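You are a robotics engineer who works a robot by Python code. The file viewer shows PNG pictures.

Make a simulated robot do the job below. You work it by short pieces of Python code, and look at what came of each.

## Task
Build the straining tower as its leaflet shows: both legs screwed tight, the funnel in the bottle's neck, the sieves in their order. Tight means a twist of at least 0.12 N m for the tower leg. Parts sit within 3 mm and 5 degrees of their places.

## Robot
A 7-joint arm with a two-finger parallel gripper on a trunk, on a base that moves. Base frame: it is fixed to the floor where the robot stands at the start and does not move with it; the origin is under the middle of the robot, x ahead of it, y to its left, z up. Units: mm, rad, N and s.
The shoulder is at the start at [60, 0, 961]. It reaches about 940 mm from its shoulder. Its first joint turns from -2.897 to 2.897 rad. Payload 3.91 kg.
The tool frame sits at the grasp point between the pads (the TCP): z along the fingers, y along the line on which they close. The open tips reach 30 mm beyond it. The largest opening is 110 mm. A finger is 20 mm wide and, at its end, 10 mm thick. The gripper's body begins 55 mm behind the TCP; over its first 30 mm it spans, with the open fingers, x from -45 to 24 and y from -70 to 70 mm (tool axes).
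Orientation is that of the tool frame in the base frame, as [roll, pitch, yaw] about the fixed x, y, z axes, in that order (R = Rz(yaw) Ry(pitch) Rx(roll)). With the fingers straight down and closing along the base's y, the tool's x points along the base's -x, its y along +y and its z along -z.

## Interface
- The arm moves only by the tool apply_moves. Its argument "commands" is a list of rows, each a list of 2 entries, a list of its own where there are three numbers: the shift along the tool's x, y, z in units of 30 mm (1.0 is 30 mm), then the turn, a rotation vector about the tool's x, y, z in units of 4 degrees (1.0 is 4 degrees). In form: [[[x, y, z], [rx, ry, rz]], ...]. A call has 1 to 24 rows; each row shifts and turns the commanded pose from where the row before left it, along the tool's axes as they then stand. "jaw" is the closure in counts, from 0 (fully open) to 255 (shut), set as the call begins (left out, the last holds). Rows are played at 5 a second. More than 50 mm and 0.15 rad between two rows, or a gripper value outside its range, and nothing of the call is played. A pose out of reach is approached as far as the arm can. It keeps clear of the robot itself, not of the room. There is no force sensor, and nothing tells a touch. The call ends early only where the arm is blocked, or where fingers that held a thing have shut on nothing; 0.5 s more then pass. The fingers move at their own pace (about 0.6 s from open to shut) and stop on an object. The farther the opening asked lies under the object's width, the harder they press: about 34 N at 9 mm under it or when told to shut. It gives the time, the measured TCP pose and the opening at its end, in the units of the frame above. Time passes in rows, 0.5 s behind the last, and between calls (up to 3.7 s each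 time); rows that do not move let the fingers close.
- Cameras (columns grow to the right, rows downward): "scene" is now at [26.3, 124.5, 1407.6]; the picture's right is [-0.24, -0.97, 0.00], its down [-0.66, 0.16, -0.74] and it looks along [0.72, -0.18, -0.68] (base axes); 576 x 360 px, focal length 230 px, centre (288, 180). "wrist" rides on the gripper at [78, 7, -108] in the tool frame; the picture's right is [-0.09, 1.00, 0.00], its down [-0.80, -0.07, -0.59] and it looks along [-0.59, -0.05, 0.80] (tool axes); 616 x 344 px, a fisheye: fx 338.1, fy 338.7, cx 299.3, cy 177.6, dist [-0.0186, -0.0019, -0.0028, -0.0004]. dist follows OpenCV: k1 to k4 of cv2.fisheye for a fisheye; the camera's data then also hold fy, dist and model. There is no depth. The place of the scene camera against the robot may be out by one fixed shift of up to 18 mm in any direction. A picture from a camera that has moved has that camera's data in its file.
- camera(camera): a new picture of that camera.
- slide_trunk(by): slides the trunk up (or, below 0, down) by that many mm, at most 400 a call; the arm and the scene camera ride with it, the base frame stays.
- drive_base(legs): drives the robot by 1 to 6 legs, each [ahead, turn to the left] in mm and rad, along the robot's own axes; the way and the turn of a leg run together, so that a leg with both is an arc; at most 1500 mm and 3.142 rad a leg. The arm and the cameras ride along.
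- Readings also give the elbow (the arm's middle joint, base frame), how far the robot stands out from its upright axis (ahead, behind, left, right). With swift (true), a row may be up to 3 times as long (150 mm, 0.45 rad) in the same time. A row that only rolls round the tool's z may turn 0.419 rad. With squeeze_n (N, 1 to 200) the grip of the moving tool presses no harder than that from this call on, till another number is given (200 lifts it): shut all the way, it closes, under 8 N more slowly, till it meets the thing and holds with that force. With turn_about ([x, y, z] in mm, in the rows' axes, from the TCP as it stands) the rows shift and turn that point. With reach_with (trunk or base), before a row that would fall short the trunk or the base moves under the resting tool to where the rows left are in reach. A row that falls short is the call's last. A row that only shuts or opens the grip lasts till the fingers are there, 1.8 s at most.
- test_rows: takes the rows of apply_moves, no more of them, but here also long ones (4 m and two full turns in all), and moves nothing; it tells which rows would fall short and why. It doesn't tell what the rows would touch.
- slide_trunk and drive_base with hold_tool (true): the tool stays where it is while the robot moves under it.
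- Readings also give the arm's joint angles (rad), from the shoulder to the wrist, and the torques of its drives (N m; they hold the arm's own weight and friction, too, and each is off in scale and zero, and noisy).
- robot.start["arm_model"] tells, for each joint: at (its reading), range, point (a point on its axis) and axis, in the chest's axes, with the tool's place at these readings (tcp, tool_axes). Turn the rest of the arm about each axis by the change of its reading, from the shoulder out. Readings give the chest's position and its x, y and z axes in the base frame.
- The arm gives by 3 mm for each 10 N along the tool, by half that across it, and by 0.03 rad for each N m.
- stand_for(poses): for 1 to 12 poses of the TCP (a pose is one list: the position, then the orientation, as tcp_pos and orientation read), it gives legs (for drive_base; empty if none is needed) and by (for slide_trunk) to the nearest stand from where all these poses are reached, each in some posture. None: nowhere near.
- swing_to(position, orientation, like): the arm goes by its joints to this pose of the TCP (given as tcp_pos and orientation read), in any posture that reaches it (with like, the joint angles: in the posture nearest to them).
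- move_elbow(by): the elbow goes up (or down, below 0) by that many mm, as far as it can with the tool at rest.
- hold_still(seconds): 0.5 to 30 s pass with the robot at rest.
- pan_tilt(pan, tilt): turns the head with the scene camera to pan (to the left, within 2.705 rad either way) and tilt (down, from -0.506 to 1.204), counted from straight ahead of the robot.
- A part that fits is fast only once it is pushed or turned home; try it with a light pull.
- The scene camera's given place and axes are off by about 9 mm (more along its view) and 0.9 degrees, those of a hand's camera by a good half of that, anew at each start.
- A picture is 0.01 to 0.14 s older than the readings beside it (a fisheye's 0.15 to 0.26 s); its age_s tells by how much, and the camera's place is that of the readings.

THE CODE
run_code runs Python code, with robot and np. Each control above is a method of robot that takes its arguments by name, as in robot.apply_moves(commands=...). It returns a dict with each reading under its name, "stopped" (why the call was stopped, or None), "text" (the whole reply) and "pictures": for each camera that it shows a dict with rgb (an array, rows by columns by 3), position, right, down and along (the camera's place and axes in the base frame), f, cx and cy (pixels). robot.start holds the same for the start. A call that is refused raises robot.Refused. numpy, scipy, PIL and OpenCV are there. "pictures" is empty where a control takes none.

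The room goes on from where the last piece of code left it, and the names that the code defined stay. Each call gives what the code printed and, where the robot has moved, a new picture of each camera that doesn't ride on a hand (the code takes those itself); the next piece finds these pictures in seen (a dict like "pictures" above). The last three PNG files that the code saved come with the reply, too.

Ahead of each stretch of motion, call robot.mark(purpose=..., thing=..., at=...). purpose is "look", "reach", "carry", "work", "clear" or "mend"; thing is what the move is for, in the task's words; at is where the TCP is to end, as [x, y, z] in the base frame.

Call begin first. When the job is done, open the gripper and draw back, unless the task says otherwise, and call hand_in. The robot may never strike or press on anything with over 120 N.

Request:
begin()

```text
The code runs in /workdir/runs/start0.
t: 0.0
tcp_pos: [-9.6, -415.5, 1086.1]
orientation: [3.141, -0.003, -3.141]
width: 109.9
joint angles: [1.789, 0.091, 0.059, 1.714, -0.009, 1.339, -1.728]
joint torques: [-1.15, -11.2, 0.9, -7.75, 0.15, -0.08, 0.0]
elbow: [50.1, -72.5, 1338.8]
trunk travel left (down, up): [-406.0, 204.0]
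robot x, y, heading: [1.5, 1.7, -0.001]
stands out: [250.0, 250.0, 258.0, 486.0]
chest position: [-0.5, 0.4, 960.7]
chest axes: [[1.0, 0.0, 0.0], [0.0, 1.0, 0.0], [0.0, 0.0, 1.0]]
head pan, tilt: [-0.243, 0.742]
at 0 s; pictures: scene
```

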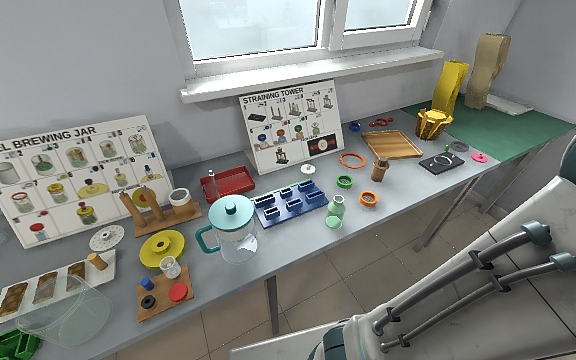

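```python
import json
from PIL import Image
s=robot.start
for k,v in s.items():
    if k!='pictures': print(k, v)
p=s['pictures']['scene']
print({k:v for k,v in p.items() if k!='rgb'})
im=Image.fromarray(p['rgb'])
im.resize((1728,1080),Image.LANCZOS).save('s0.png')
im.crop((220,60,510,240)).resize((1740,1080),Image.LANCZOS).save('s0c.png')
print([m for m in dir(robot) if not m.startswith('_')])
```

```text
stopped None
text t: 0.0
tcp_pos: [-9.6, -415.5, 1086.1]
orientation: [3.141, -0.003, -3.141]
width: 109.9
joint angles: [1.789, 0.091, 0.059, 1.714, -0.009, 1.339, -1.728]
joint torques: [-1.15, -11.2, 0.9, -7.75, 0.15, -0.08, 0.0]
elbow: [50.1, -72.5, 1338.8]
trunk travel left (down, up): [-406.0, 204.0]
robot x, y, heading: [1.5, 1.7, -0.001]
stands out: [250.0, 250.0, 258.0, 486.0]
chest position: [-0.5, 0.4, 960.7]
chest axes: [[1.0, 0.0, 0.0], [0.0, 1.0, 0.0], [0.0, 0.0, 1.0]]
head pan, tilt: [-0.243, 0.742]
t 0.0
tcp_pos [-9.6, -415.5, 1086.1]
orientation [3.141, -0.003, -3.141]
width 109.9
joint angles [1.789, 0.091, 0.059, 1.714, -0.009, 1.339, -1.728]
joint torques [-1.15, -11.2, 0.9, -7.75, 0.15, -0.08, 0.0]
elbow [50.1, -72.5, 1338.8]
trunk travel left (down, up) [-406.0, 204.0]
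robot x, y, heading [1.5, 1.7, -0.001]
stands out [250.0, 250.0, 258.0, 486.0]
chest position [-0.5, 0.4, 960.7]
chest axes [[1.0, 0.0, 0.0], [0.0, 1.0, 0.0], [0.0, 0.0, 1.0]]
head pan, tilt [-0.243, 0.742]
arm_model {'at': [1.78914, 0.09093, 0.05952, 1.71339, -0.00803, 1.33814, -1.72857], 'range': [[-2.86234, 2.86234], [-1.46608, 2.05949], [-2.56563, 2.56563], [0.03491, 2.56563], [-2.86234, 2.86234], [-2.00713, 2.00713], [-3.00197, 3.00197]], 'point': [[60.0, 0.0, -159.9], [60.0, 0.0, 0.1], [57.8, -10.1, 113.6], [46.6, -70.8, 375.1], [27.9, -187.0, 385.9], [-8.5, -415.7, 330.9], [-8.6, -415.6, 260.9]], 'axis': [[0.0, 0.0, -1.0], [0.9763, -0.2166, 0.0], [-0.0196, -0.0886, 0.9959], [0.9874, -0.1584, 0.0054], [-0.1529, -0.9608, -0.2312], [0.9877, -0.1566, -0.0025], [-0.0024, 0.0011, -1.0]], 'slides': [False, False, False, False, False, False, False], 'tcp': [-9.0, -415.5, 125.9], 'tool_axes': [[-1.0, -0.0005, 0.0024], [-0.0005, 1.0, 0.0011], [-0.0024, 0.0011, -1.0]]}
{'position': array([  26.3,  124.5, 1407.6]), 'right': array([-0.24  , -0.9708,  0.    ]), 'down': array([-0.6555,  0.1621, -0.7376]), 'along': array([ 0.7161, -0.177 , -0.6752]), 'f': 230.4, 'cx': 288.0, 'cy': 180.0, 'age_s': 0.077}
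['Refused', 'start']
at 0 s; pictures: s0.png, s0c.png
```

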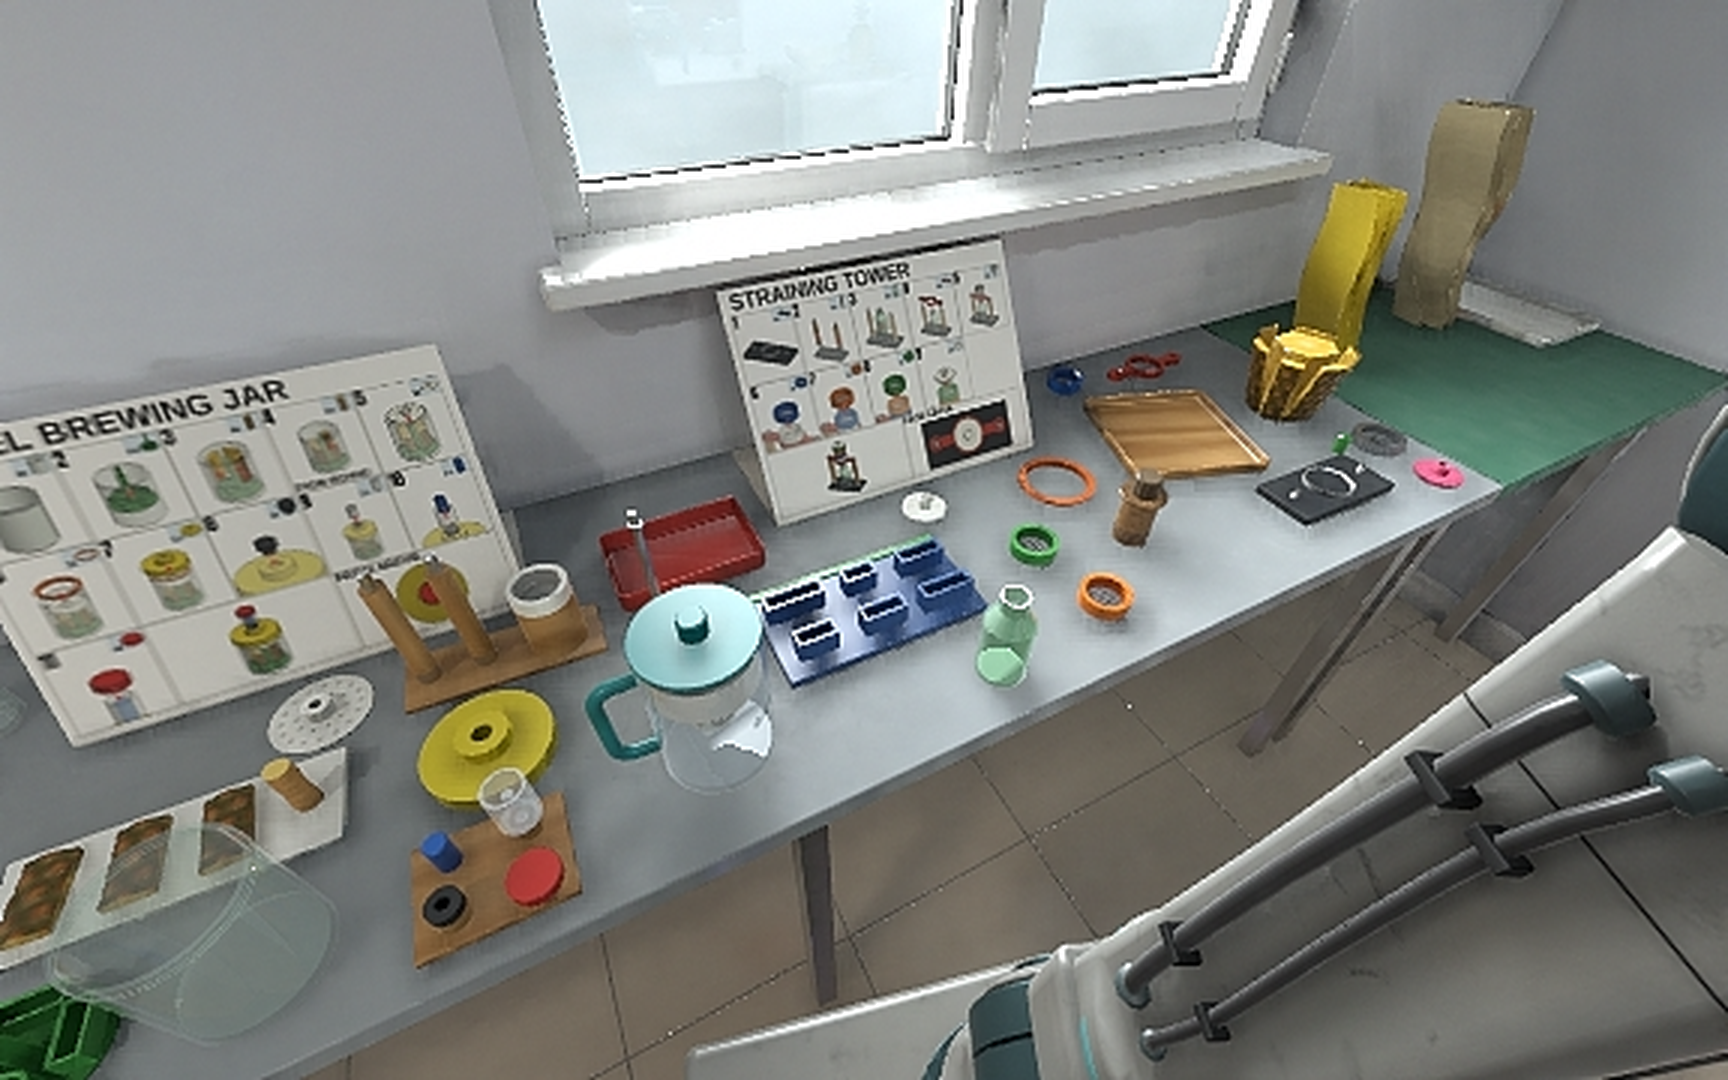

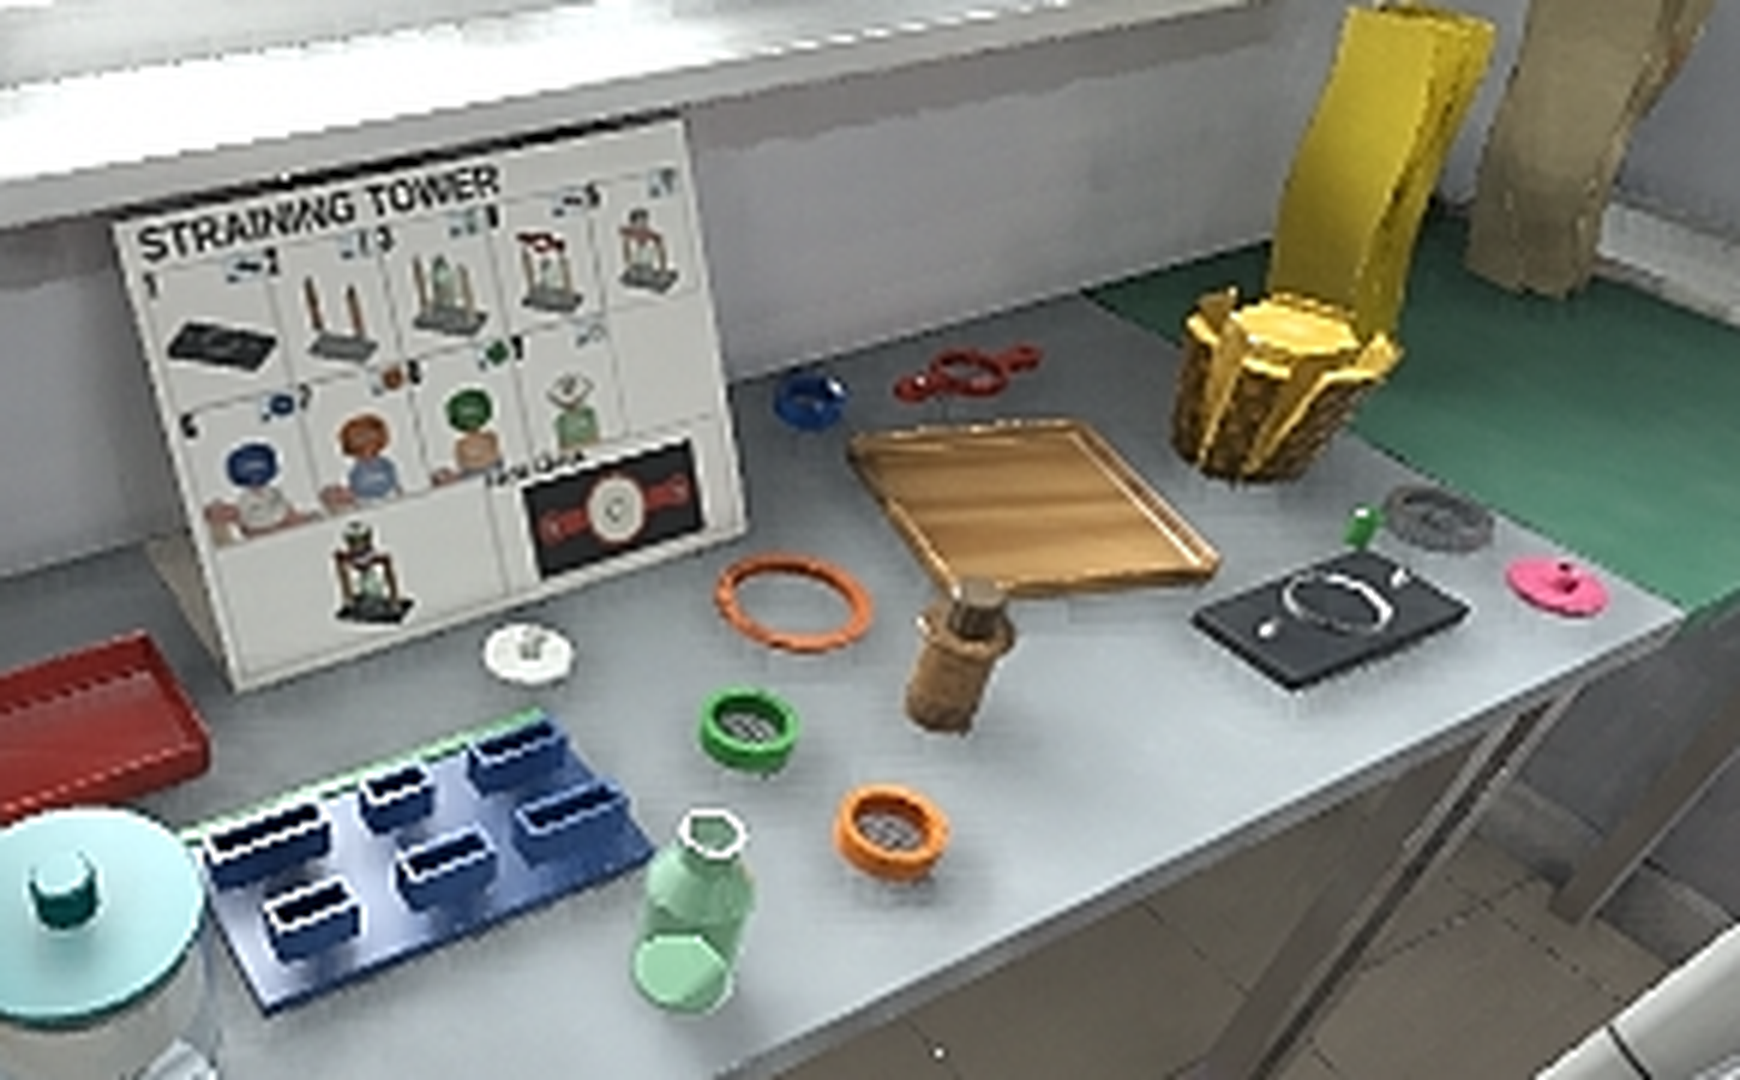

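```python
import cv2
from scipy.spatial.transform import Rotation as Rot
def ray(p,u,v):
    if 'dist' in p and p.get('dist') is not None:
        K=np.array([[p['f'],0,p['cx']],[0,p.get('fy',p['f']),p['cy']],[0,0,1.]])
        xy=cv2.fisheye.undistortPoints(np.array([[[u,v]]],float),K,np.array(p['dist'],float))[0,0]
    else:
        xy=[(u-p['cx'])/p['f'],(v-p['cy'])/p['f']]
    d=np.array(p['right'])*xy[0]+np.array(p['down'])*xy[1]+np.array(p['along'])
    return np.array(p['position'],float),d/np.linalg.norm(d)
def onz(p,u,v,z):
    o,d=ray(p,u,v); return o+d*(z-o[2])/d[2]
def save(p,name,k=3,box=None):
    im=Image.fromarray(p['rgb'])
    if box: im=im.crop(box)
    im.resize((int(im.width*k),int(im.height*k)),Image.LANCZOS).save(name)
P0=robot.start['pictures']['scene']
np.set_printoptions(precision=1,suppress=True)
print('leg foot',onz(P0,825/3,1003/3,0), onz(P0,1250/3,752/3,0))
for z in (700,750,800,850,900):
    print(z,[onz(P0,u/3,v/3,z) for u,v in [(810,815),(1500,490),(270,1078),(1203,325),(520,515)]])
r=robot.camera(camera='wrist')
w=r['pictures']['wrist']; print({k:v for k,v in w.items() if k!='rgb'})
save(w,'w.png',2)
```

```text
leg foot [376.1 108.1   0. ] [ 621.3 -920.8    0. ]
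700 [array([372.6,  97.7, 700. ]), array([  643.8, -1106.7,   700. ]), array([259.7, 568.2, 700. ]), array([1299.8, -992.3,  700. ]), array([963.8, 452.1, 700. ])]
750 [array([348.1,  99.6, 750. ]), array([  600.2, -1019.7,   750. ]), array([243.2, 536.9, 750. ]), array([1209.8, -913.4,  750. ]), array([897.6, 429. , 750. ])]
800 [array([323.7, 101.5, 800. ]), array([ 556.6, -932.7,  800. ]), array([226.7, 505.5, 800. ]), array([1119.9, -834.5,  800. ]), array([831.3, 405.8, 800. ])]
850 [array([299.2, 103.4, 850. ]), array([ 512.9, -845.7,  850. ]), array([210.2, 474.2, 850. ]), array([1029.9, -755.6,  850. ]), array([765.1, 382.7, 850. ])]
900 [array([274.7, 105.3, 900. ]), array([ 469.3, -758.7,  900. ]), array([193.8, 442.8, 900. ]), array([ 939.9, -676.6,  900. ]), array([698.8, 359.5, 900. ])]
{'position': array([ -87.2, -409.6, 1196. ]), 'right': array([0.1, 1. , 0. ]), 'down': array([ 0.8, -0.1,  0.6]), 'along': array([ 0.6, -0.1, -0.8]), 'f': 338.1, 'cx': 299.3, 'cy': 177.6, 'fy': 338.7, 'dist': array([-0., -0., -0., -0.]), 'model': 'fisheye', 'age_s': 0.195}
at 0 s; pictures: w.png
```

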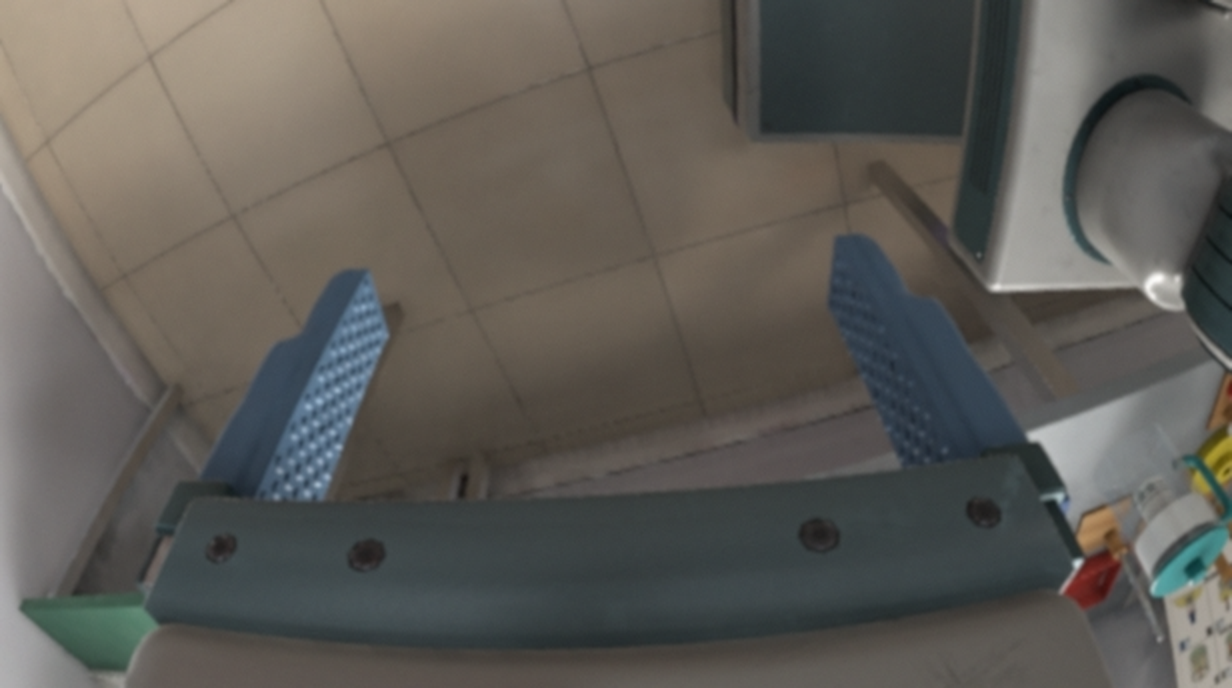

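```python
def tri(obs):
    A=np.zeros((3,3));b=np.zeros(3);L=[]
    for p,u,v in obs:
        o,d=ray(p,u,v);M=np.eye(3)-np.outer(d,d);A+=M;b+=M@o;L.append((o,M))
    x=np.linalg.solve(A,b)
    return x,[round(float(np.linalg.norm(M@(x-o))),1) for o,M in L]
W0=w
print('knob',tri([(W0,1197/2,570/2),(P0,691/3,618/3)]))
for z in (700,725,750,775):
    a=onz(P0,1500/3,487/3,z);b=onz(P0,262/3,1072/3,z)
    t=(a-b)/np.linalg.norm(a-b); n=np.array([-t[1],t[0],0])
    print(z,np.arctan2(n[1],n[0]),n@a,[n@onz(W0,u/2,v/2,z) for u,v in [(1040,432),(1200,366),(100,606),(24,607)]])
Z=740
pts=dict(base=(1325,492),leg1=(427,672),leg2=(482,655),cup=(557,640),bottle=(1001,665),bridge=(1145,368),blue=(1065,385),orange=(1105,603),green=(1034,552),lid=(924,510),leafL=(778,523),leafR=(1034,445),jug=(715,745),mill=(1128,532),pink=(1438,475),pot=(1285,400))
n=np.array([np.cos(.225),np.sin(.225),0]);t=np.array([-n[1],n[0],0])
for k,(u,v) in pts.items():
    x=onz(P0,u/3,v/3,Z);print(k,x,'bench frame',round(n@x),round(t@x))
save(P0,'a.png',8,(100,160,230,260)); save(P0,'b.png',10,(230,70,355,180))
```

```text
knob (array([432.5, 176.9, 957.7]), [8.2, 8.2])
700 0.22371685431801255 386.9467677543434 [np.float64(444.07048738759255), np.float64(434.0521713536542), np.float64(445.96284230790764), np.float64(447.92087779316205)]
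725 0.22371685431801258 375.1575796385806 [np.float64(412.8220302821705), np.float64(403.30866969349114), np.float64(414.61900441013086), np.float64(416.4783485906849)]
750 0.22371685431801264 363.36839152281783 [np.float64(381.5735731767483), np.float64(372.5651680333279), np.float64(383.27516651235396), np.float64(385.0358193882077)]
775 0.2237168543180126 351.579203407055 [np.float64(350.32511607132614), np.float64(341.8216663731647), np.float64(351.9313286145773), np.float64(353.5932901857308)]
base [ 669.9 -769.7  740. ] bench frame 481 -900
leg1 [633.8 507.1 740. ] bench frame 731 353
leg2 [645.2 447.9 740. ] bench frame 729 293
cup [647.8 361.5 740. ] bench frame 712 208
bottle [ 480.4 -156.3  740. ] bench frame 433 -260
bridge [1087.7 -706.5  740. ] bench frame 903 -931
blue [1065.2 -524.6  740. ] bench frame 921 -749
orange [ 541.3 -325.7  740. ] bench frame 455 -438
green [ 652.8 -276.2  740. ] bench frame 575 -415
lid [ 777.5 -154.   740. ] bench frame 724 -324
leafL [800.6  63.3 740. ] bench frame 795 -117
leafR [ 895.6 -385.1  740. ] bench frame 787 -575
jug [454.5 184.5 740. ] bench frame 484 78
mill [ 659.2 -425.9  740. ] bench frame 548 -562
pink [ 663.7 -975.7  740. ] bench frame 429 -1099
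pot [ 918.5 -892.7  740. ] bench frame 696 -1075
at 0 s; pictures: a.png, b.png
```

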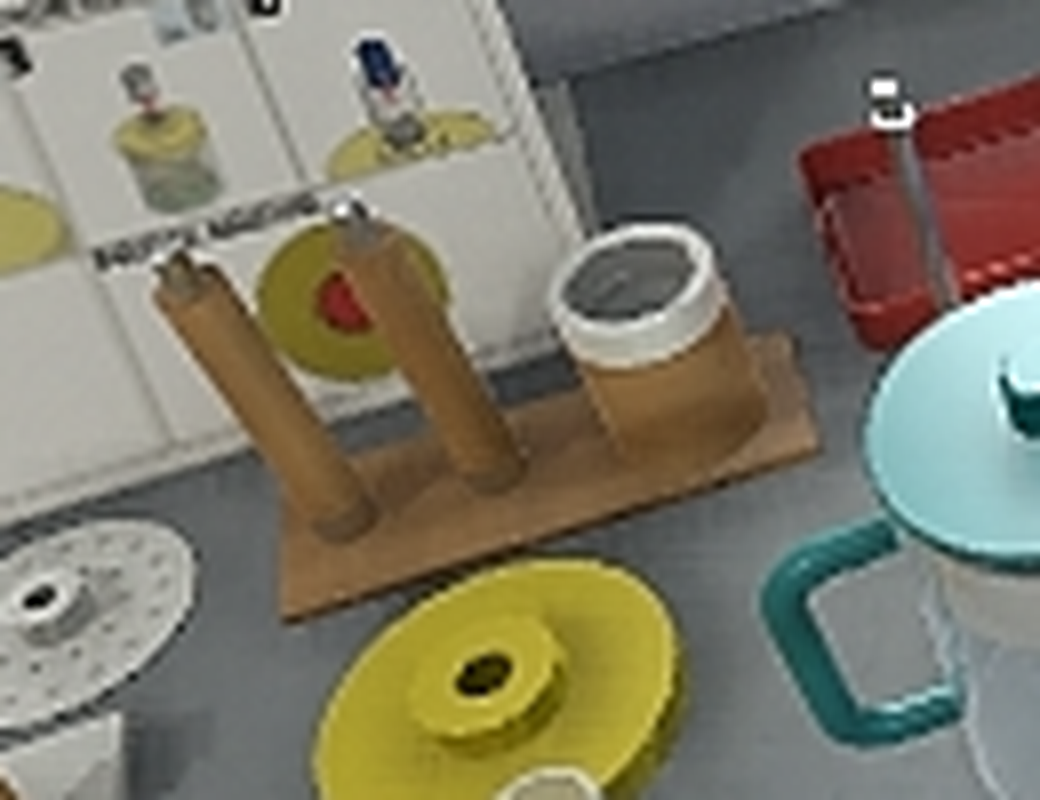

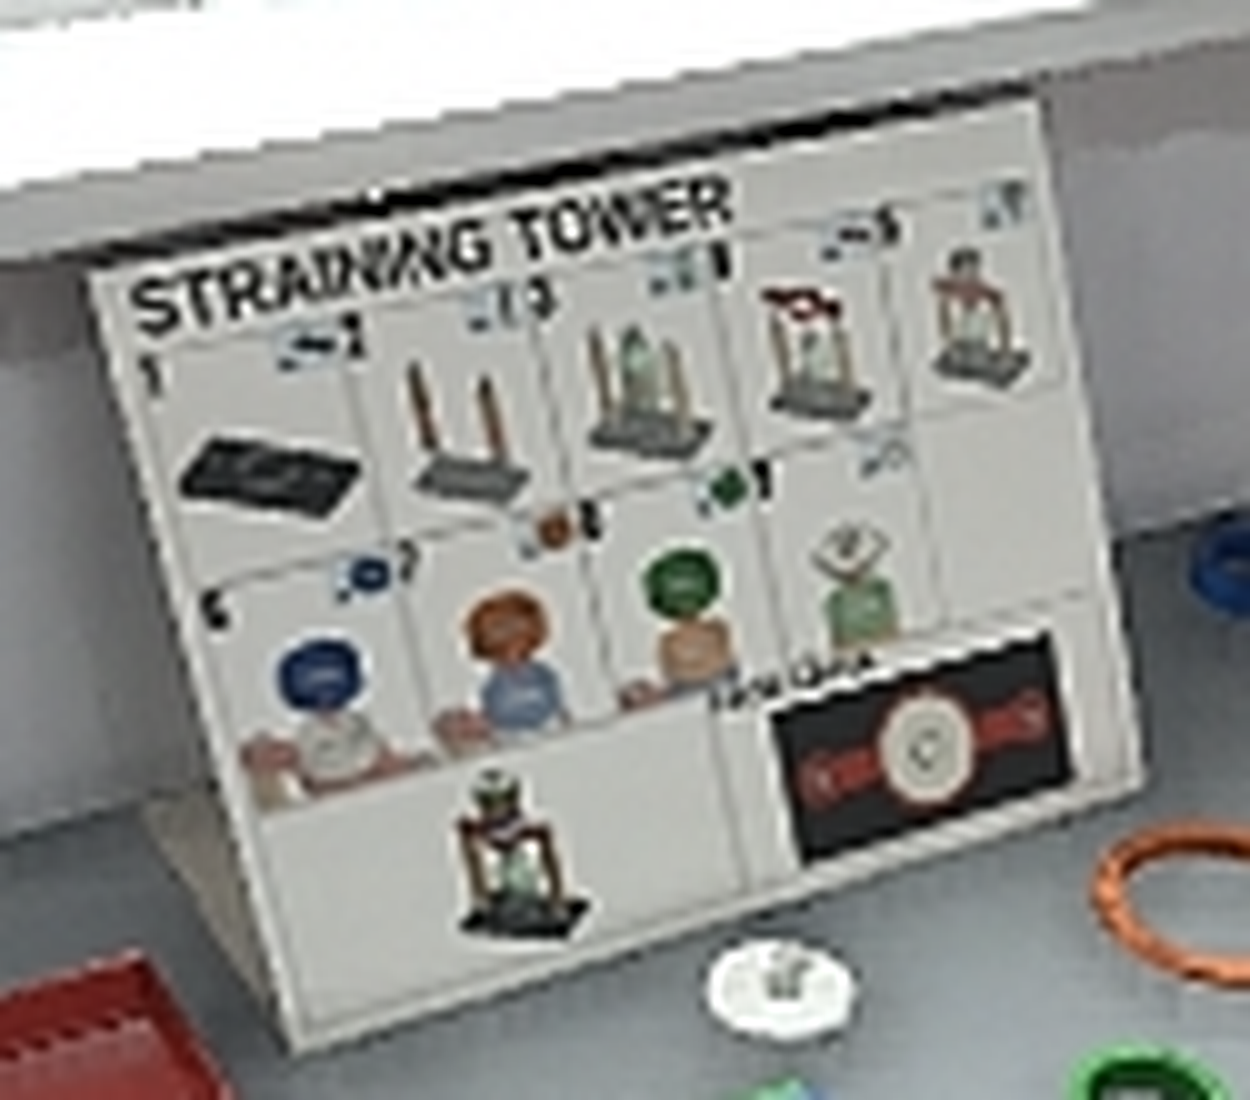

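```python
TH=0.2237
n=np.array([np.cos(TH),np.sin(TH),0]);t=np.array([-n[1],n[0],0])
def B(x): return np.array([n@x,t@x,x[2]])
def Wd(a,b,z): return n*a+t*b+np.array([0,0,z])
print('leg foot wrist',B(onz(W0,875/2,165/2,0)),B(onz(W0,393/2,305/2,0)))
print('leg foot scene',B(onz(P0,818/3,1005/3,0)),B(onz(P0,836/3,1000/3,0)))
print('leg top scene',[B(onz(P0,u/3,v/3,600)) for u,v in [(797,845),(828,832)]])
print('chest', [onz(W0,990/2,290/2,z) for z in (760,800,840)], [onz(P0,690/3,1052/3,z) for z in (760,800,840)])
print('base corner',[onz(W0,752/2,138/2,z) for z in (100,200,300,400)])
print('green corner',B(onz(W0,12,303,775)))
print('wall',B(onz(P0,1203/3,325/3,775)),B(onz(P0,520/3,515/3,775)))
def onn(p,u,v,nn):
    o,d=ray(p,u,v); return o+d*(nn-n@o)/(n@d)
print('sill back',B(onn(P0,541/3,270/3,938)),B(onn(P0,1275/3,140/3,938)))
for z in (1040,1060,1080): print('sill front',B(onz(P0,549/3,287/3,z)),B(onz(P0,1332/3,156/3,z)))
save(W0,'a.png',6,(340,0,560,220))
for k,(u,v) in pts.items():
    x=onz(P0,u/3,v/3,775);print(k,x,B(x))
```

```text
leg foot wrist [387.2  11.    0. ] [  397.8 -1027.6     0. ]
leg foot scene [393.4  34.1   0. ] [386.1   2.9   0. ]
leg top scene [array([405.4,  26. , 600. ]), array([403.2, -12.7, 600. ])]
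chest [array([ 193.1, -100.8,  760. ]), array([ 167.4, -129.1,  800. ]), array([ 141.7, -157.5,  840. ])] [array([180.5, 223.9, 760. ]), array([171. , 217.7, 800. ]), array([161.5, 211.6, 840. ])]
base corner [array([ 281.4, -178. ,  100. ]), array([ 247.8, -199.2,  200. ]), array([ 214.1, -220.3,  300. ]), array([ 180.5, -241.4,  400. ])]
green corner [  350.4 -1721.7   775. ]
wall [  942.  -1110.6   775. ] [935.5 215.2 775. ]
sill back [ 938.    89.5 1097.6] [  938.  -1124.4  1111. ]
sill front [1037.2   83.5 1040. ] [ 1008.7 -1414.7  1040. ]
sill front [ 983.6   85.2 1060. ] [  956.7 -1331.5  1060. ]
sill front [ 930.1   86.9 1080. ] [  904.7 -1248.2  1080. ]
base [ 636.2 -722.8  775. ] [ 460.  -845.9  775. ]
leg1 [602.  487.1 775. ] [695.  341.4 775. ]
leg2 [612.7 430.9 775. ] [693.1 284.3 775. ]
cup [615.2 349.1 775. ] [677.3 204.  775. ]
bottle [ 456.6 -141.6  775. ] [ 413.8 -239.3  775. ]
bridge [1032. -663.  775.] [ 859.2 -875.4  775. ]
blue [1010.7 -490.6  775. ] [ 876.7 -702.5  775. ]
orange [ 514.3 -302.1  775. ] [ 434.4 -408.7  775. ]
green [ 620.  -255.2  775. ] [ 547.9 -386.4  775. ]
lid [ 738.1 -139.4  775. ] [ 688.8 -299.7  775. ]
leafL [760.   66.5 775. ] [ 755.8 -103.7  775. ]
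leafR [ 850.  -358.4  775. ] [ 749.3 -538.   775. ]
jug [432.1 181.4 775. ] [461.5  81.  775. ]
mill [ 626.  -397.1  775. ] [ 522.3 -526.1  775. ]
pink [ 630.3 -918.   775. ] [  410.9 -1035.    775. ]
pot [ 871.7 -839.4  775. ] [  663.8 -1011.8   775. ]
at 0 s; pictures: a.png
```

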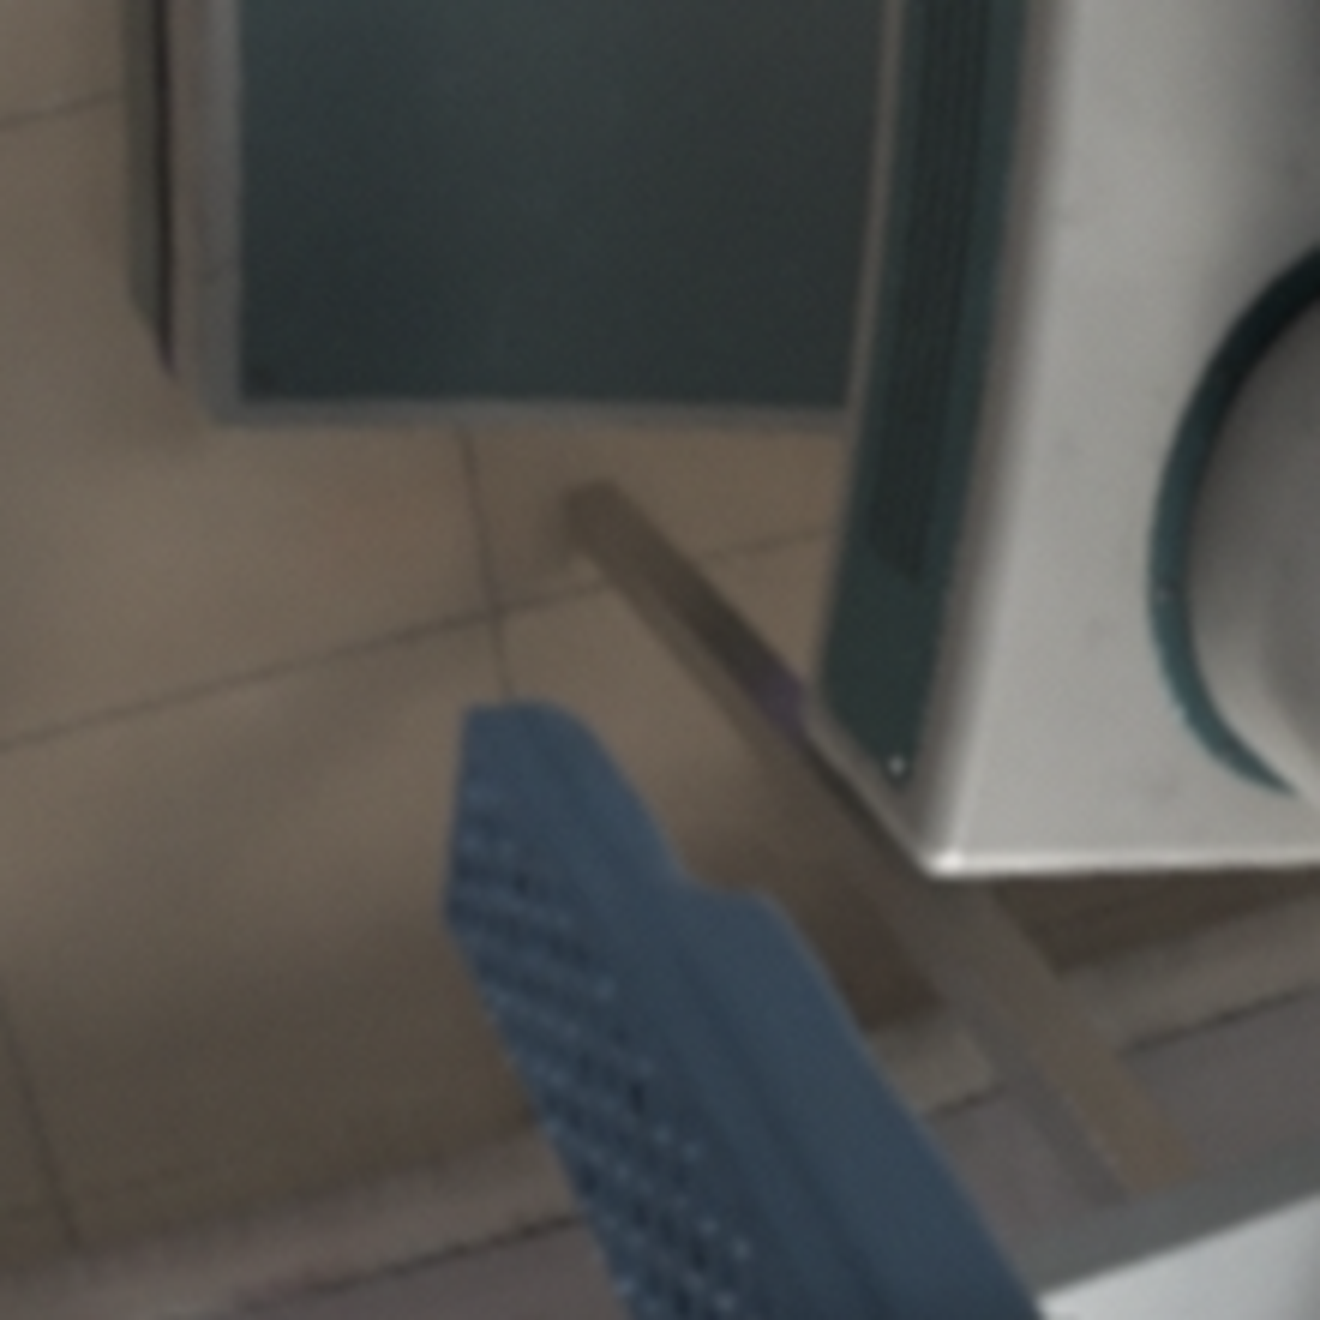

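```python
AM=robot.start['arm_model']
def fk(q,full=False):
    T=np.eye(4);pts=[];axs=[]
    for i in range(7):
        a=np.array(AM['axis'][i]);a=a/np.linalg.norm(a);p=np.array(AM['point'][i])
        pts.append(T[:3,:3]@p+T[:3,3]);axs.append(T[:3,:3]@a)
        R=Rot.from_rotvec(a*(q[i]-AM['at'][i])).as_matrix()
        M=np.eye(4);M[:3,:3]=R;M[:3,3]=p-R@p
        T=T@M
    p=T[:3,:3]@np.array(AM['tcp'])+T[:3,3];R=T[:3,:3]@np.array(AM['tool_axes']).T
    return (p,R,pts,axs) if full else (p,R)
print(fk(np.zeros(7),True))
def simpath(st,legs):
    a,b,ph=st;best=1e9
    obs=np.array([[380,-10],[380,40],[420,-10],[420,40],[380,15],[380,-1005],[380,-1050]],float)
    for d,tu in legs:
        for i in range(100):
            a+=d/100*np.cos(ph+tu/200);b+=d/100*np.sin(ph+tu/200);ph+=tu/100
            q=(obs-[a,b])@np.array([[np.cos(ph),-np.sin(ph)],[np.sin(ph),np.cos(ph)]])
            for hx,hy in ((250,205),(100,258)):
                dd=np.linalg.norm(np.maximum(np.abs(q)-[hx,hy],0),axis=1).min();best=min(best,dd)
    return np.array([a,b,np.degrees(ph)]),best
for N,T in [(130,-110),(130,-130),(130,-160),(130,-200),(130,-300),(110,-110),(100,-100),(90,-60),(90,-90)]:
    a=2*np.arctan2(N,-T);R=-T/np.sin(a)
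    legs=[[0,np.pi/2+a+TH],[-R*a,-a]]
    print(N,T,np.round(legs,3).tolist(),simpath((0,0,-TH),legs),'reach leg1',np.hypot(695-N,341-T-60))
```

```text
(array([ 60.1,  -0. , 935.1]), array([[ 1.,  0.,  0.],
       [-0.,  1., -0.],
       [-0.,  0.,  1.]]), [array([  60. ,    0. , -159.9]), array([60. ,  0. ,  0.1]), array([ 60. ,   0. , 114.1]), array([ 97.7,   0. , 380.1]), array([ 60. ,   0. , 492.1]), array([ 60. ,  -0. , 730.1]), array([ 60. ,   0. , 800.1])], [array([ 0.,  0., -1.]), array([-0.,  1.,  0.]), array([-0.,  0.,  1.]), array([-0.,  1.,  0.]), array([-0., -0.,  1.]), array([0., 1., 0.]), array([ 0., -0.,  1.])])
130 -110 [[0.0, 3.532], [-193.751, -1.737]] (array([ 130., -110.,   90.]), np.float64(0.0)) reach leg1 687.0997016445284
130 -130 [[0.0, 3.365], [-204.204, -1.571]] (array([ 130., -130.,   90.]), np.float64(0.0)) reach leg1 698.6744592440746
130 -160 [[0.0, 3.159], [-223.065, -1.365]] (array([ 130., -160.,   90.]), np.float64(0.0)) reach leg1 716.7328651596772
130 -200 [[0.0, 2.947], [-252.275, -1.153]] (array([ 130., -200.,   90.]), np.float64(13.962008574781818)) reach leg1 742.0148246497505
130 -300 [[0.0, 2.612], [-336.248, -0.818]] (array([ 130., -300.,   90.]), np.float64(45.410081386862444)) reach leg1 810.4233461592775
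110 -110 [[0.0, 3.365], [-172.788, -1.571]] (array([ 110., -110.,   90.]), np.float64(0.0)) reach leg1 703.6376908608578
100 -100 [[0.0, 3.365], [-157.08, -1.571]] (array([ 100., -100.,   90.]), np.float64(0.0)) reach leg1 706.5309618127148
90 -60 [[0.0, 3.76], [-127.763, -1.966]] (array([ 90., -60.,  90.]), np.float64(0.0)) reach leg1 694.4825411772423
90 -90 [[0.0, 3.365], [-141.372, -1.571]] (array([ 90., -90.,  90.]), np.float64(1.6582994979138068)) reach leg1 709.6943003857365
at 0 s; pictures: none, as the robot has not moved
```

```python
from scipy.spatial.transform import Slerp
S={'r':robot.start}
PICS={'P0':P0,'W0':W0}
def upd(r,show=True):
    S['r']=r
    if show:
        p,R=pose()
        print('t',r['t'],'stop',r['stopped'],'tcpB',B(p),'zB',np.round(B(R[:,2])*1000),'yawx',round(np.degrees(np.arctan2(t@R[:,0],n@R[:,0])),1),'w',r['width'],'\n  q',r['joint angles'],'tau',r['joint torques'])
    return r
def pose():
    r=S['r'];return np.array(r['tcp_pos'],float),Rot.from_euler('xyz',r['orientation']).as_matrix()
def basest():
    x,y,h=S['r']['robot x, y, heading'];b=B(np.array([x,y,0]));return b[0],b[1],h-TH
def pic(name,cam='wrist'):
    r=robot.camera(camera=cam);p=r['pictures'][cam]
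    if 'tcp_pos' in r: S['r']=r
    p['tcp'],p['R']=pose();p['width']=S['r']['width'];PICS[name]=p;return p
N,T=125,-300
a=2*np.arctan2(N,-T);R=-T/np.sin(a)
robot.mark(purpose='look',thing='leaflet',at=Wd(540,-310,1086).tolist())
r=upd(robot.drive_base(legs=[[0,float(np.pi/2+a+TH)],[float(-R*a),float(-a)]]))
print(r['text']);print(basest())
r=upd(robot.pan_tilt(pan=-1.35,tilt=0.70))
```

```text
t 8.9 stop None tcpB [ 552.7 -291.5 1086.3] zB [   -2.    -2. -1000.] yawx -87.8 w 109.9 
  q [1.787, 0.091, 0.058, 1.712, -0.007, 1.339, -1.728] tau [-1.17, -10.35, 0.77, -7.58, 0.07, -0.18, -0.03]
t: 8.9
tcp_pos: [603.6, -161.6, 1086.3]
orientation: [3.14, -0.002, -1.309]
width: 109.9
joint angles: [1.787, 0.091, 0.058, 1.712, -0.007, 1.339, -1.728]
joint torques: [-1.17, -10.35, 0.77, -7.58, 0.07, -0.18, -0.03]
elbow: [256.6, -198.1, 1336.9]
trunk travel left (down, up): [-406.0, 204.0]
robot x, y, heading: [198.6, -256.4, 1.831]
stands out: [253.0, 250.0, 258.0, 486.0]
chest position: [200.3, -259.8, 959.9]
chest axes: [[-0.2578, 0.9662, 0.0001], [-0.9662, -0.2578, 0.0], [0.0001, -0.0001, 1.0]]
head pan, tilt: [-0.243, 0.742]
(np.float64(136.77204302868466), np.float64(-294.0685774538987), 1.6073)
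t 10.6 stop None tcpB [ 552.7 -291.6 1086.3] zB [   -2.    -2. -1000.] yawx -87.8 w 109.9 
  q [1.787, 0.091, 0.058, 1.712, -0.009, 1.339, -1.728] tau [-1.43, -11.24, 0.65, -7.94, 0.07, -0.08, 0.04]
at 11 s; pictures: scene
```

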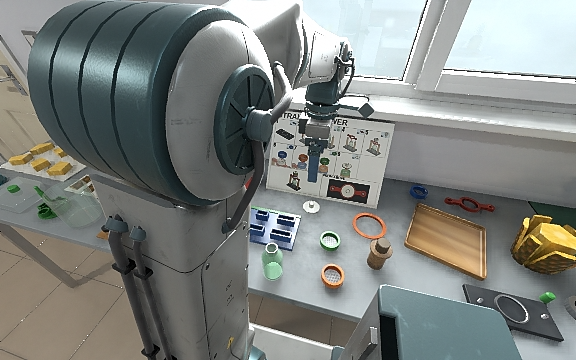

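```python
P1=seen['scene'];PICS['P1']=P1
print({k:v for k,v in P1.items() if k!='rgb'})
save(P1,'a.png',5,(240,160,576,360))
def Rdown(yawx_deg,tilt_deg=0):
    # tool x azimuth in bench frame; positive tilt leans the fingers toward -x (away from camera side)
    a=np.radians(yawx_deg)+TH
    x=np.array([np.cos(a),np.sin(a),0]);z=np.array([0,0,-1.]);y=np.cross(z,x)
    return np.c_[x,y,z]@Rot.from_rotvec([0,-np.radians(tilt_deg),0]).as_matrix()
def rel(p0,R0,p1,R1):
    return [(R0.T@(p1-p0)/30).tolist(),(np.degrees(Rot.from_matrix(R0.T@R1).as_rotvec())/4).tolist()]
def test(wps):
    p,R=pose();rows=[]
    for p1,R1 in wps: rows.append(rel(p,R,p1,R1));p,R=p1,R1
    r=robot.test_rows(commands=rows);print(r['text']);return r
test([(Wd(460,-846,1050),Rdown(180)),(Wd(460,-846,860),Rdown(180))])
test([(Wd(460,-900,1050),Rdown(180)),(Wd(460,-900,900),Rdown(180))])
test([(Wd(570,-310,1060),Rdown(180,35))])
for z in (1100,1150,1200): print(B(onz(P1,380,287,z)),B(onz(P1,500,308,z)))
```

```text
{'position': array([ 170.7, -322.5, 1412. ]), 'right': array([ 0.5, -0.9,  0. ]), 'down': array([-0.6, -0.3, -0.8]), 'along': array([ 0.7,  0.4, -0.6]), 'f': 230.4, 'cx': 288.0, 'cy': 180.0, 'age_s': 0.088}
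would fall short: row 1, 2 (row 1: the arm would meet the robot's body; short by 46.0 mm and 0.14 rad; another posture of the arm reaches the last pose; with reach_with the robot looks for a place from which the rows are in reach)
would fall short: row 1, 2 (row 1: the arm would meet the robot's body; short by 107.0 mm and 0.279 rad; no clear posture reaches the last pose from here; it does with the base -100.0 mm ahead and 0.0 to the left; it does with the tool turned by [-0.506, -0.122, 0.0] rad about the base axes; with reach_with the robot looks for a place from which the rows are in reach)
every row is in reach
[ 267.4 -435.3 1100. ] [ 278.8 -581.1 1100. ]
[ 239.8 -422.  1150. ] [ 249.3 -544.4 1150. ]
[ 212.1 -408.7 1200. ] [ 219.9 -507.8 1200. ]
at 11 s; pictures: scene, a.png
```

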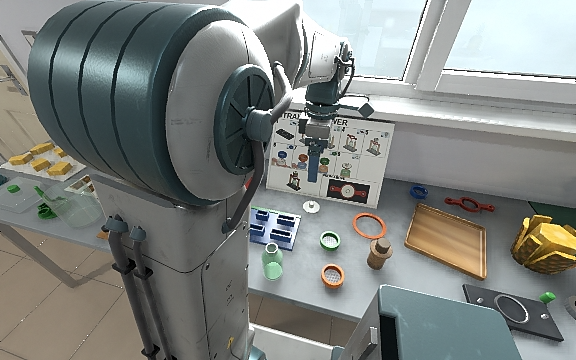

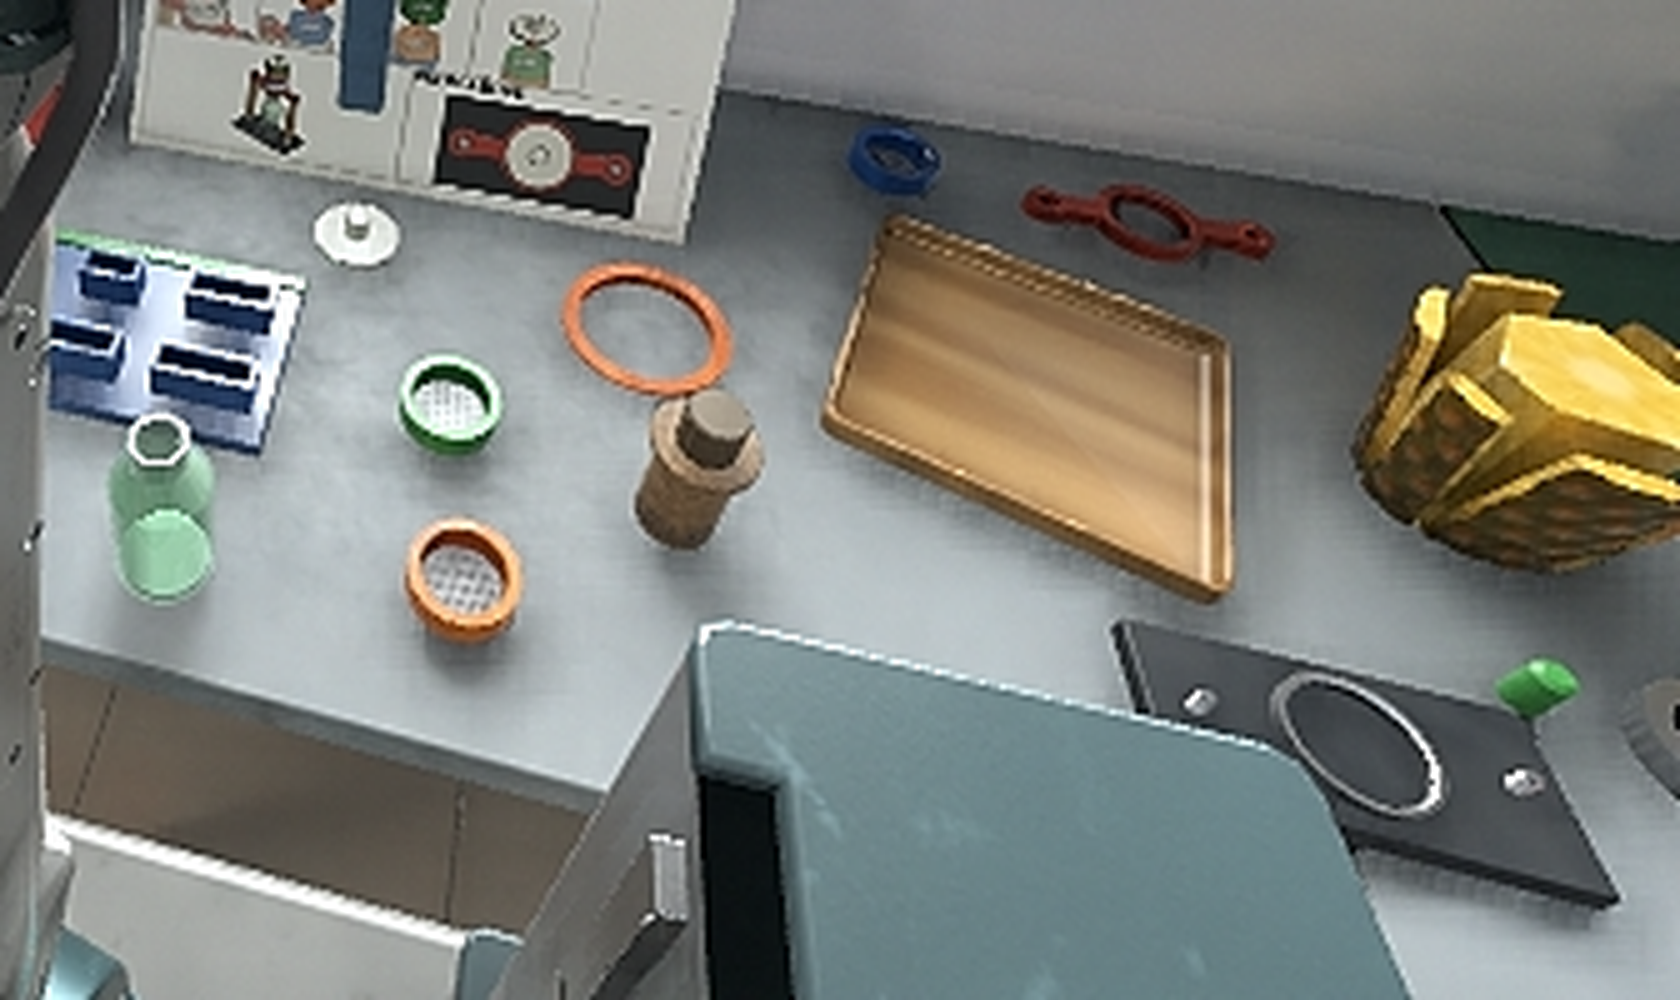

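```python
def c0(u,v): return (P0,220+u/6-.5,60+v/6-.5)
def c1(u,v): return (P1,240+u/5-.5,160+v/5-.5)
for k,a,b in [('stud1',(1268,630),(1199,700)),('stud2',(1400,577),(1522,780)),('bottle mouth',(713,832),(159,439)),('orange',(892,822),(464,571)),('green',(750,718),(450,398)),('lid',(528,655),(357,234)),('blue',(810,392),(895,153)),('bridge',(968,370),(1148,219)),('ring',(794,600),(647,327)),('leafR',(748,535),(684,243)),('leafL',(236,692),(131,143))]:
    x,e=tri([c0(*a),c1(*b)]);print(k,B(x),e)
def plan(wps,v=42.,wmax=0.135,blend=40.,start=None,acc=3):
    p0,R0=start if start is not None else pose()
    P=[p0]+[np.array(w[0],float) for w in wps];Rs=[R0]
    for w in wps: Rs.append(w[1] if w[1] is not None else Rs[-1])
    cost=[max(np.linalg.norm(P[i+1]-P[i])/v,Rot.from_matrix(Rs[i].T@Rs[i+1]).magnitude()/wmax,1e-3) for i in range(len(P)-1)]
    s=np.r_[0,np.cumsum(cost)];sl=Slerp(s,Rot.from_matrix(np.array(Rs)));P=np.array(P)
    def lin(u): return np.array([np.interp(u,s,P[:,j]) for j in range(3)])
    def at(u):
        for i in range(1,len(P)-1):
            h=min(blend/v,cost[i-1]*.5,cost[i]*.5)
            if abs(u-s[i])<h:
                k=(u-s[i]+h)/(2*h);return (1-k)**2*lin(s[i]-h)+2*k*(1-k)*P[i]+k*k*lin(s[i]+h)
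        return lin(u)
    m=1
    while True:
        wts=np.array([min(1,(i+1)/acc,(m-i)/acc) for i in range(m)])
        if wts.sum()>=s[-1]: break
        m+=1
    us=np.minimum(np.cumsum(wts)/wts.sum()*s[-1],s[-1])
    rows=[];p,R=p0,R0
    for u in us:
        p1,R1=at(u),sl([u]).as_matrix()[0];rows.append(rel(p,R,p1,R1));p,R=p1,R1
    return rows
def jawfor(wd): return int(round(np.clip(255*(1-wd/110),0,255)))
def play(rows,check=True,**kw):
    for i in range(0,len(rows),24):
        ch=rows[i:i+24]
        if check:
            tx=robot.test_rows(commands=ch)['text']
            if 'every row is in reach' not in tx: raise RuntimeError(tx)
        r=upd(robot.apply_moves(commands=ch,**kw),show=(i+24>=len(rows)))
        if r['stopped']: print(r['text']);raise RuntimeError(r['stopped'])
    return r
def go(wps,v=42.,wmax=0.135,blend=40.,acc=3,**kw): return play(plan(wps,v,wmax,blend,acc=acc),**kw)
robot.mark(purpose='look',thing='leaflet',at=Wd(560,-310,1075).tolist())
r=go([(Wd(560,-310,1075),Rdown(-179,35))],jaw=jawfor(60))
print(r['pictures'].keys())
w=pic('L1');save(w,'w.png',3)
```

```text
stud1 [ 458.2 -752.5  808.7] [1.6, 1.6]
stud2 [ 455.4 -886.6  811.1] [1.2, 1.2]
bottle mouth [ 404.  -226.2  909.9] [2.0, 2.0]
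orange [ 426.5 -387.2  818.1] [1.0, 1.0]
green [ 534.6 -366.   820.7] [0.4, 0.4]
lid [ 670.4 -284.1  803.2] [1.1, 1.1]
blue [ 847.4 -665.5  818.5] [1.1, 1.1]
bridge [ 841.5 -844.   799.5] [0.7, 0.7]
ring [ 637.9 -486.2  802.6] [0.6, 0.6]
leafR [ 727.4 -513.3  796.7] [2.1, 2.1]
leafL [726.6 -92.3 799.4] [0.1, 0.1]
t 14.0 stop None tcpB [ 560.7 -310.1 1075.9] zB [ 570.    9. -821.] yawx -179.4 w 60.3 
  q [1.843, -0.154, 0.002, 2.114, 0.253, 0.604, -0.412] tau [-1.41, -6.76, 0.13, -8.95, 0.37, -0.59, 0.04]
dict_keys([])
at 14 s; pictures: scene, w.png
```

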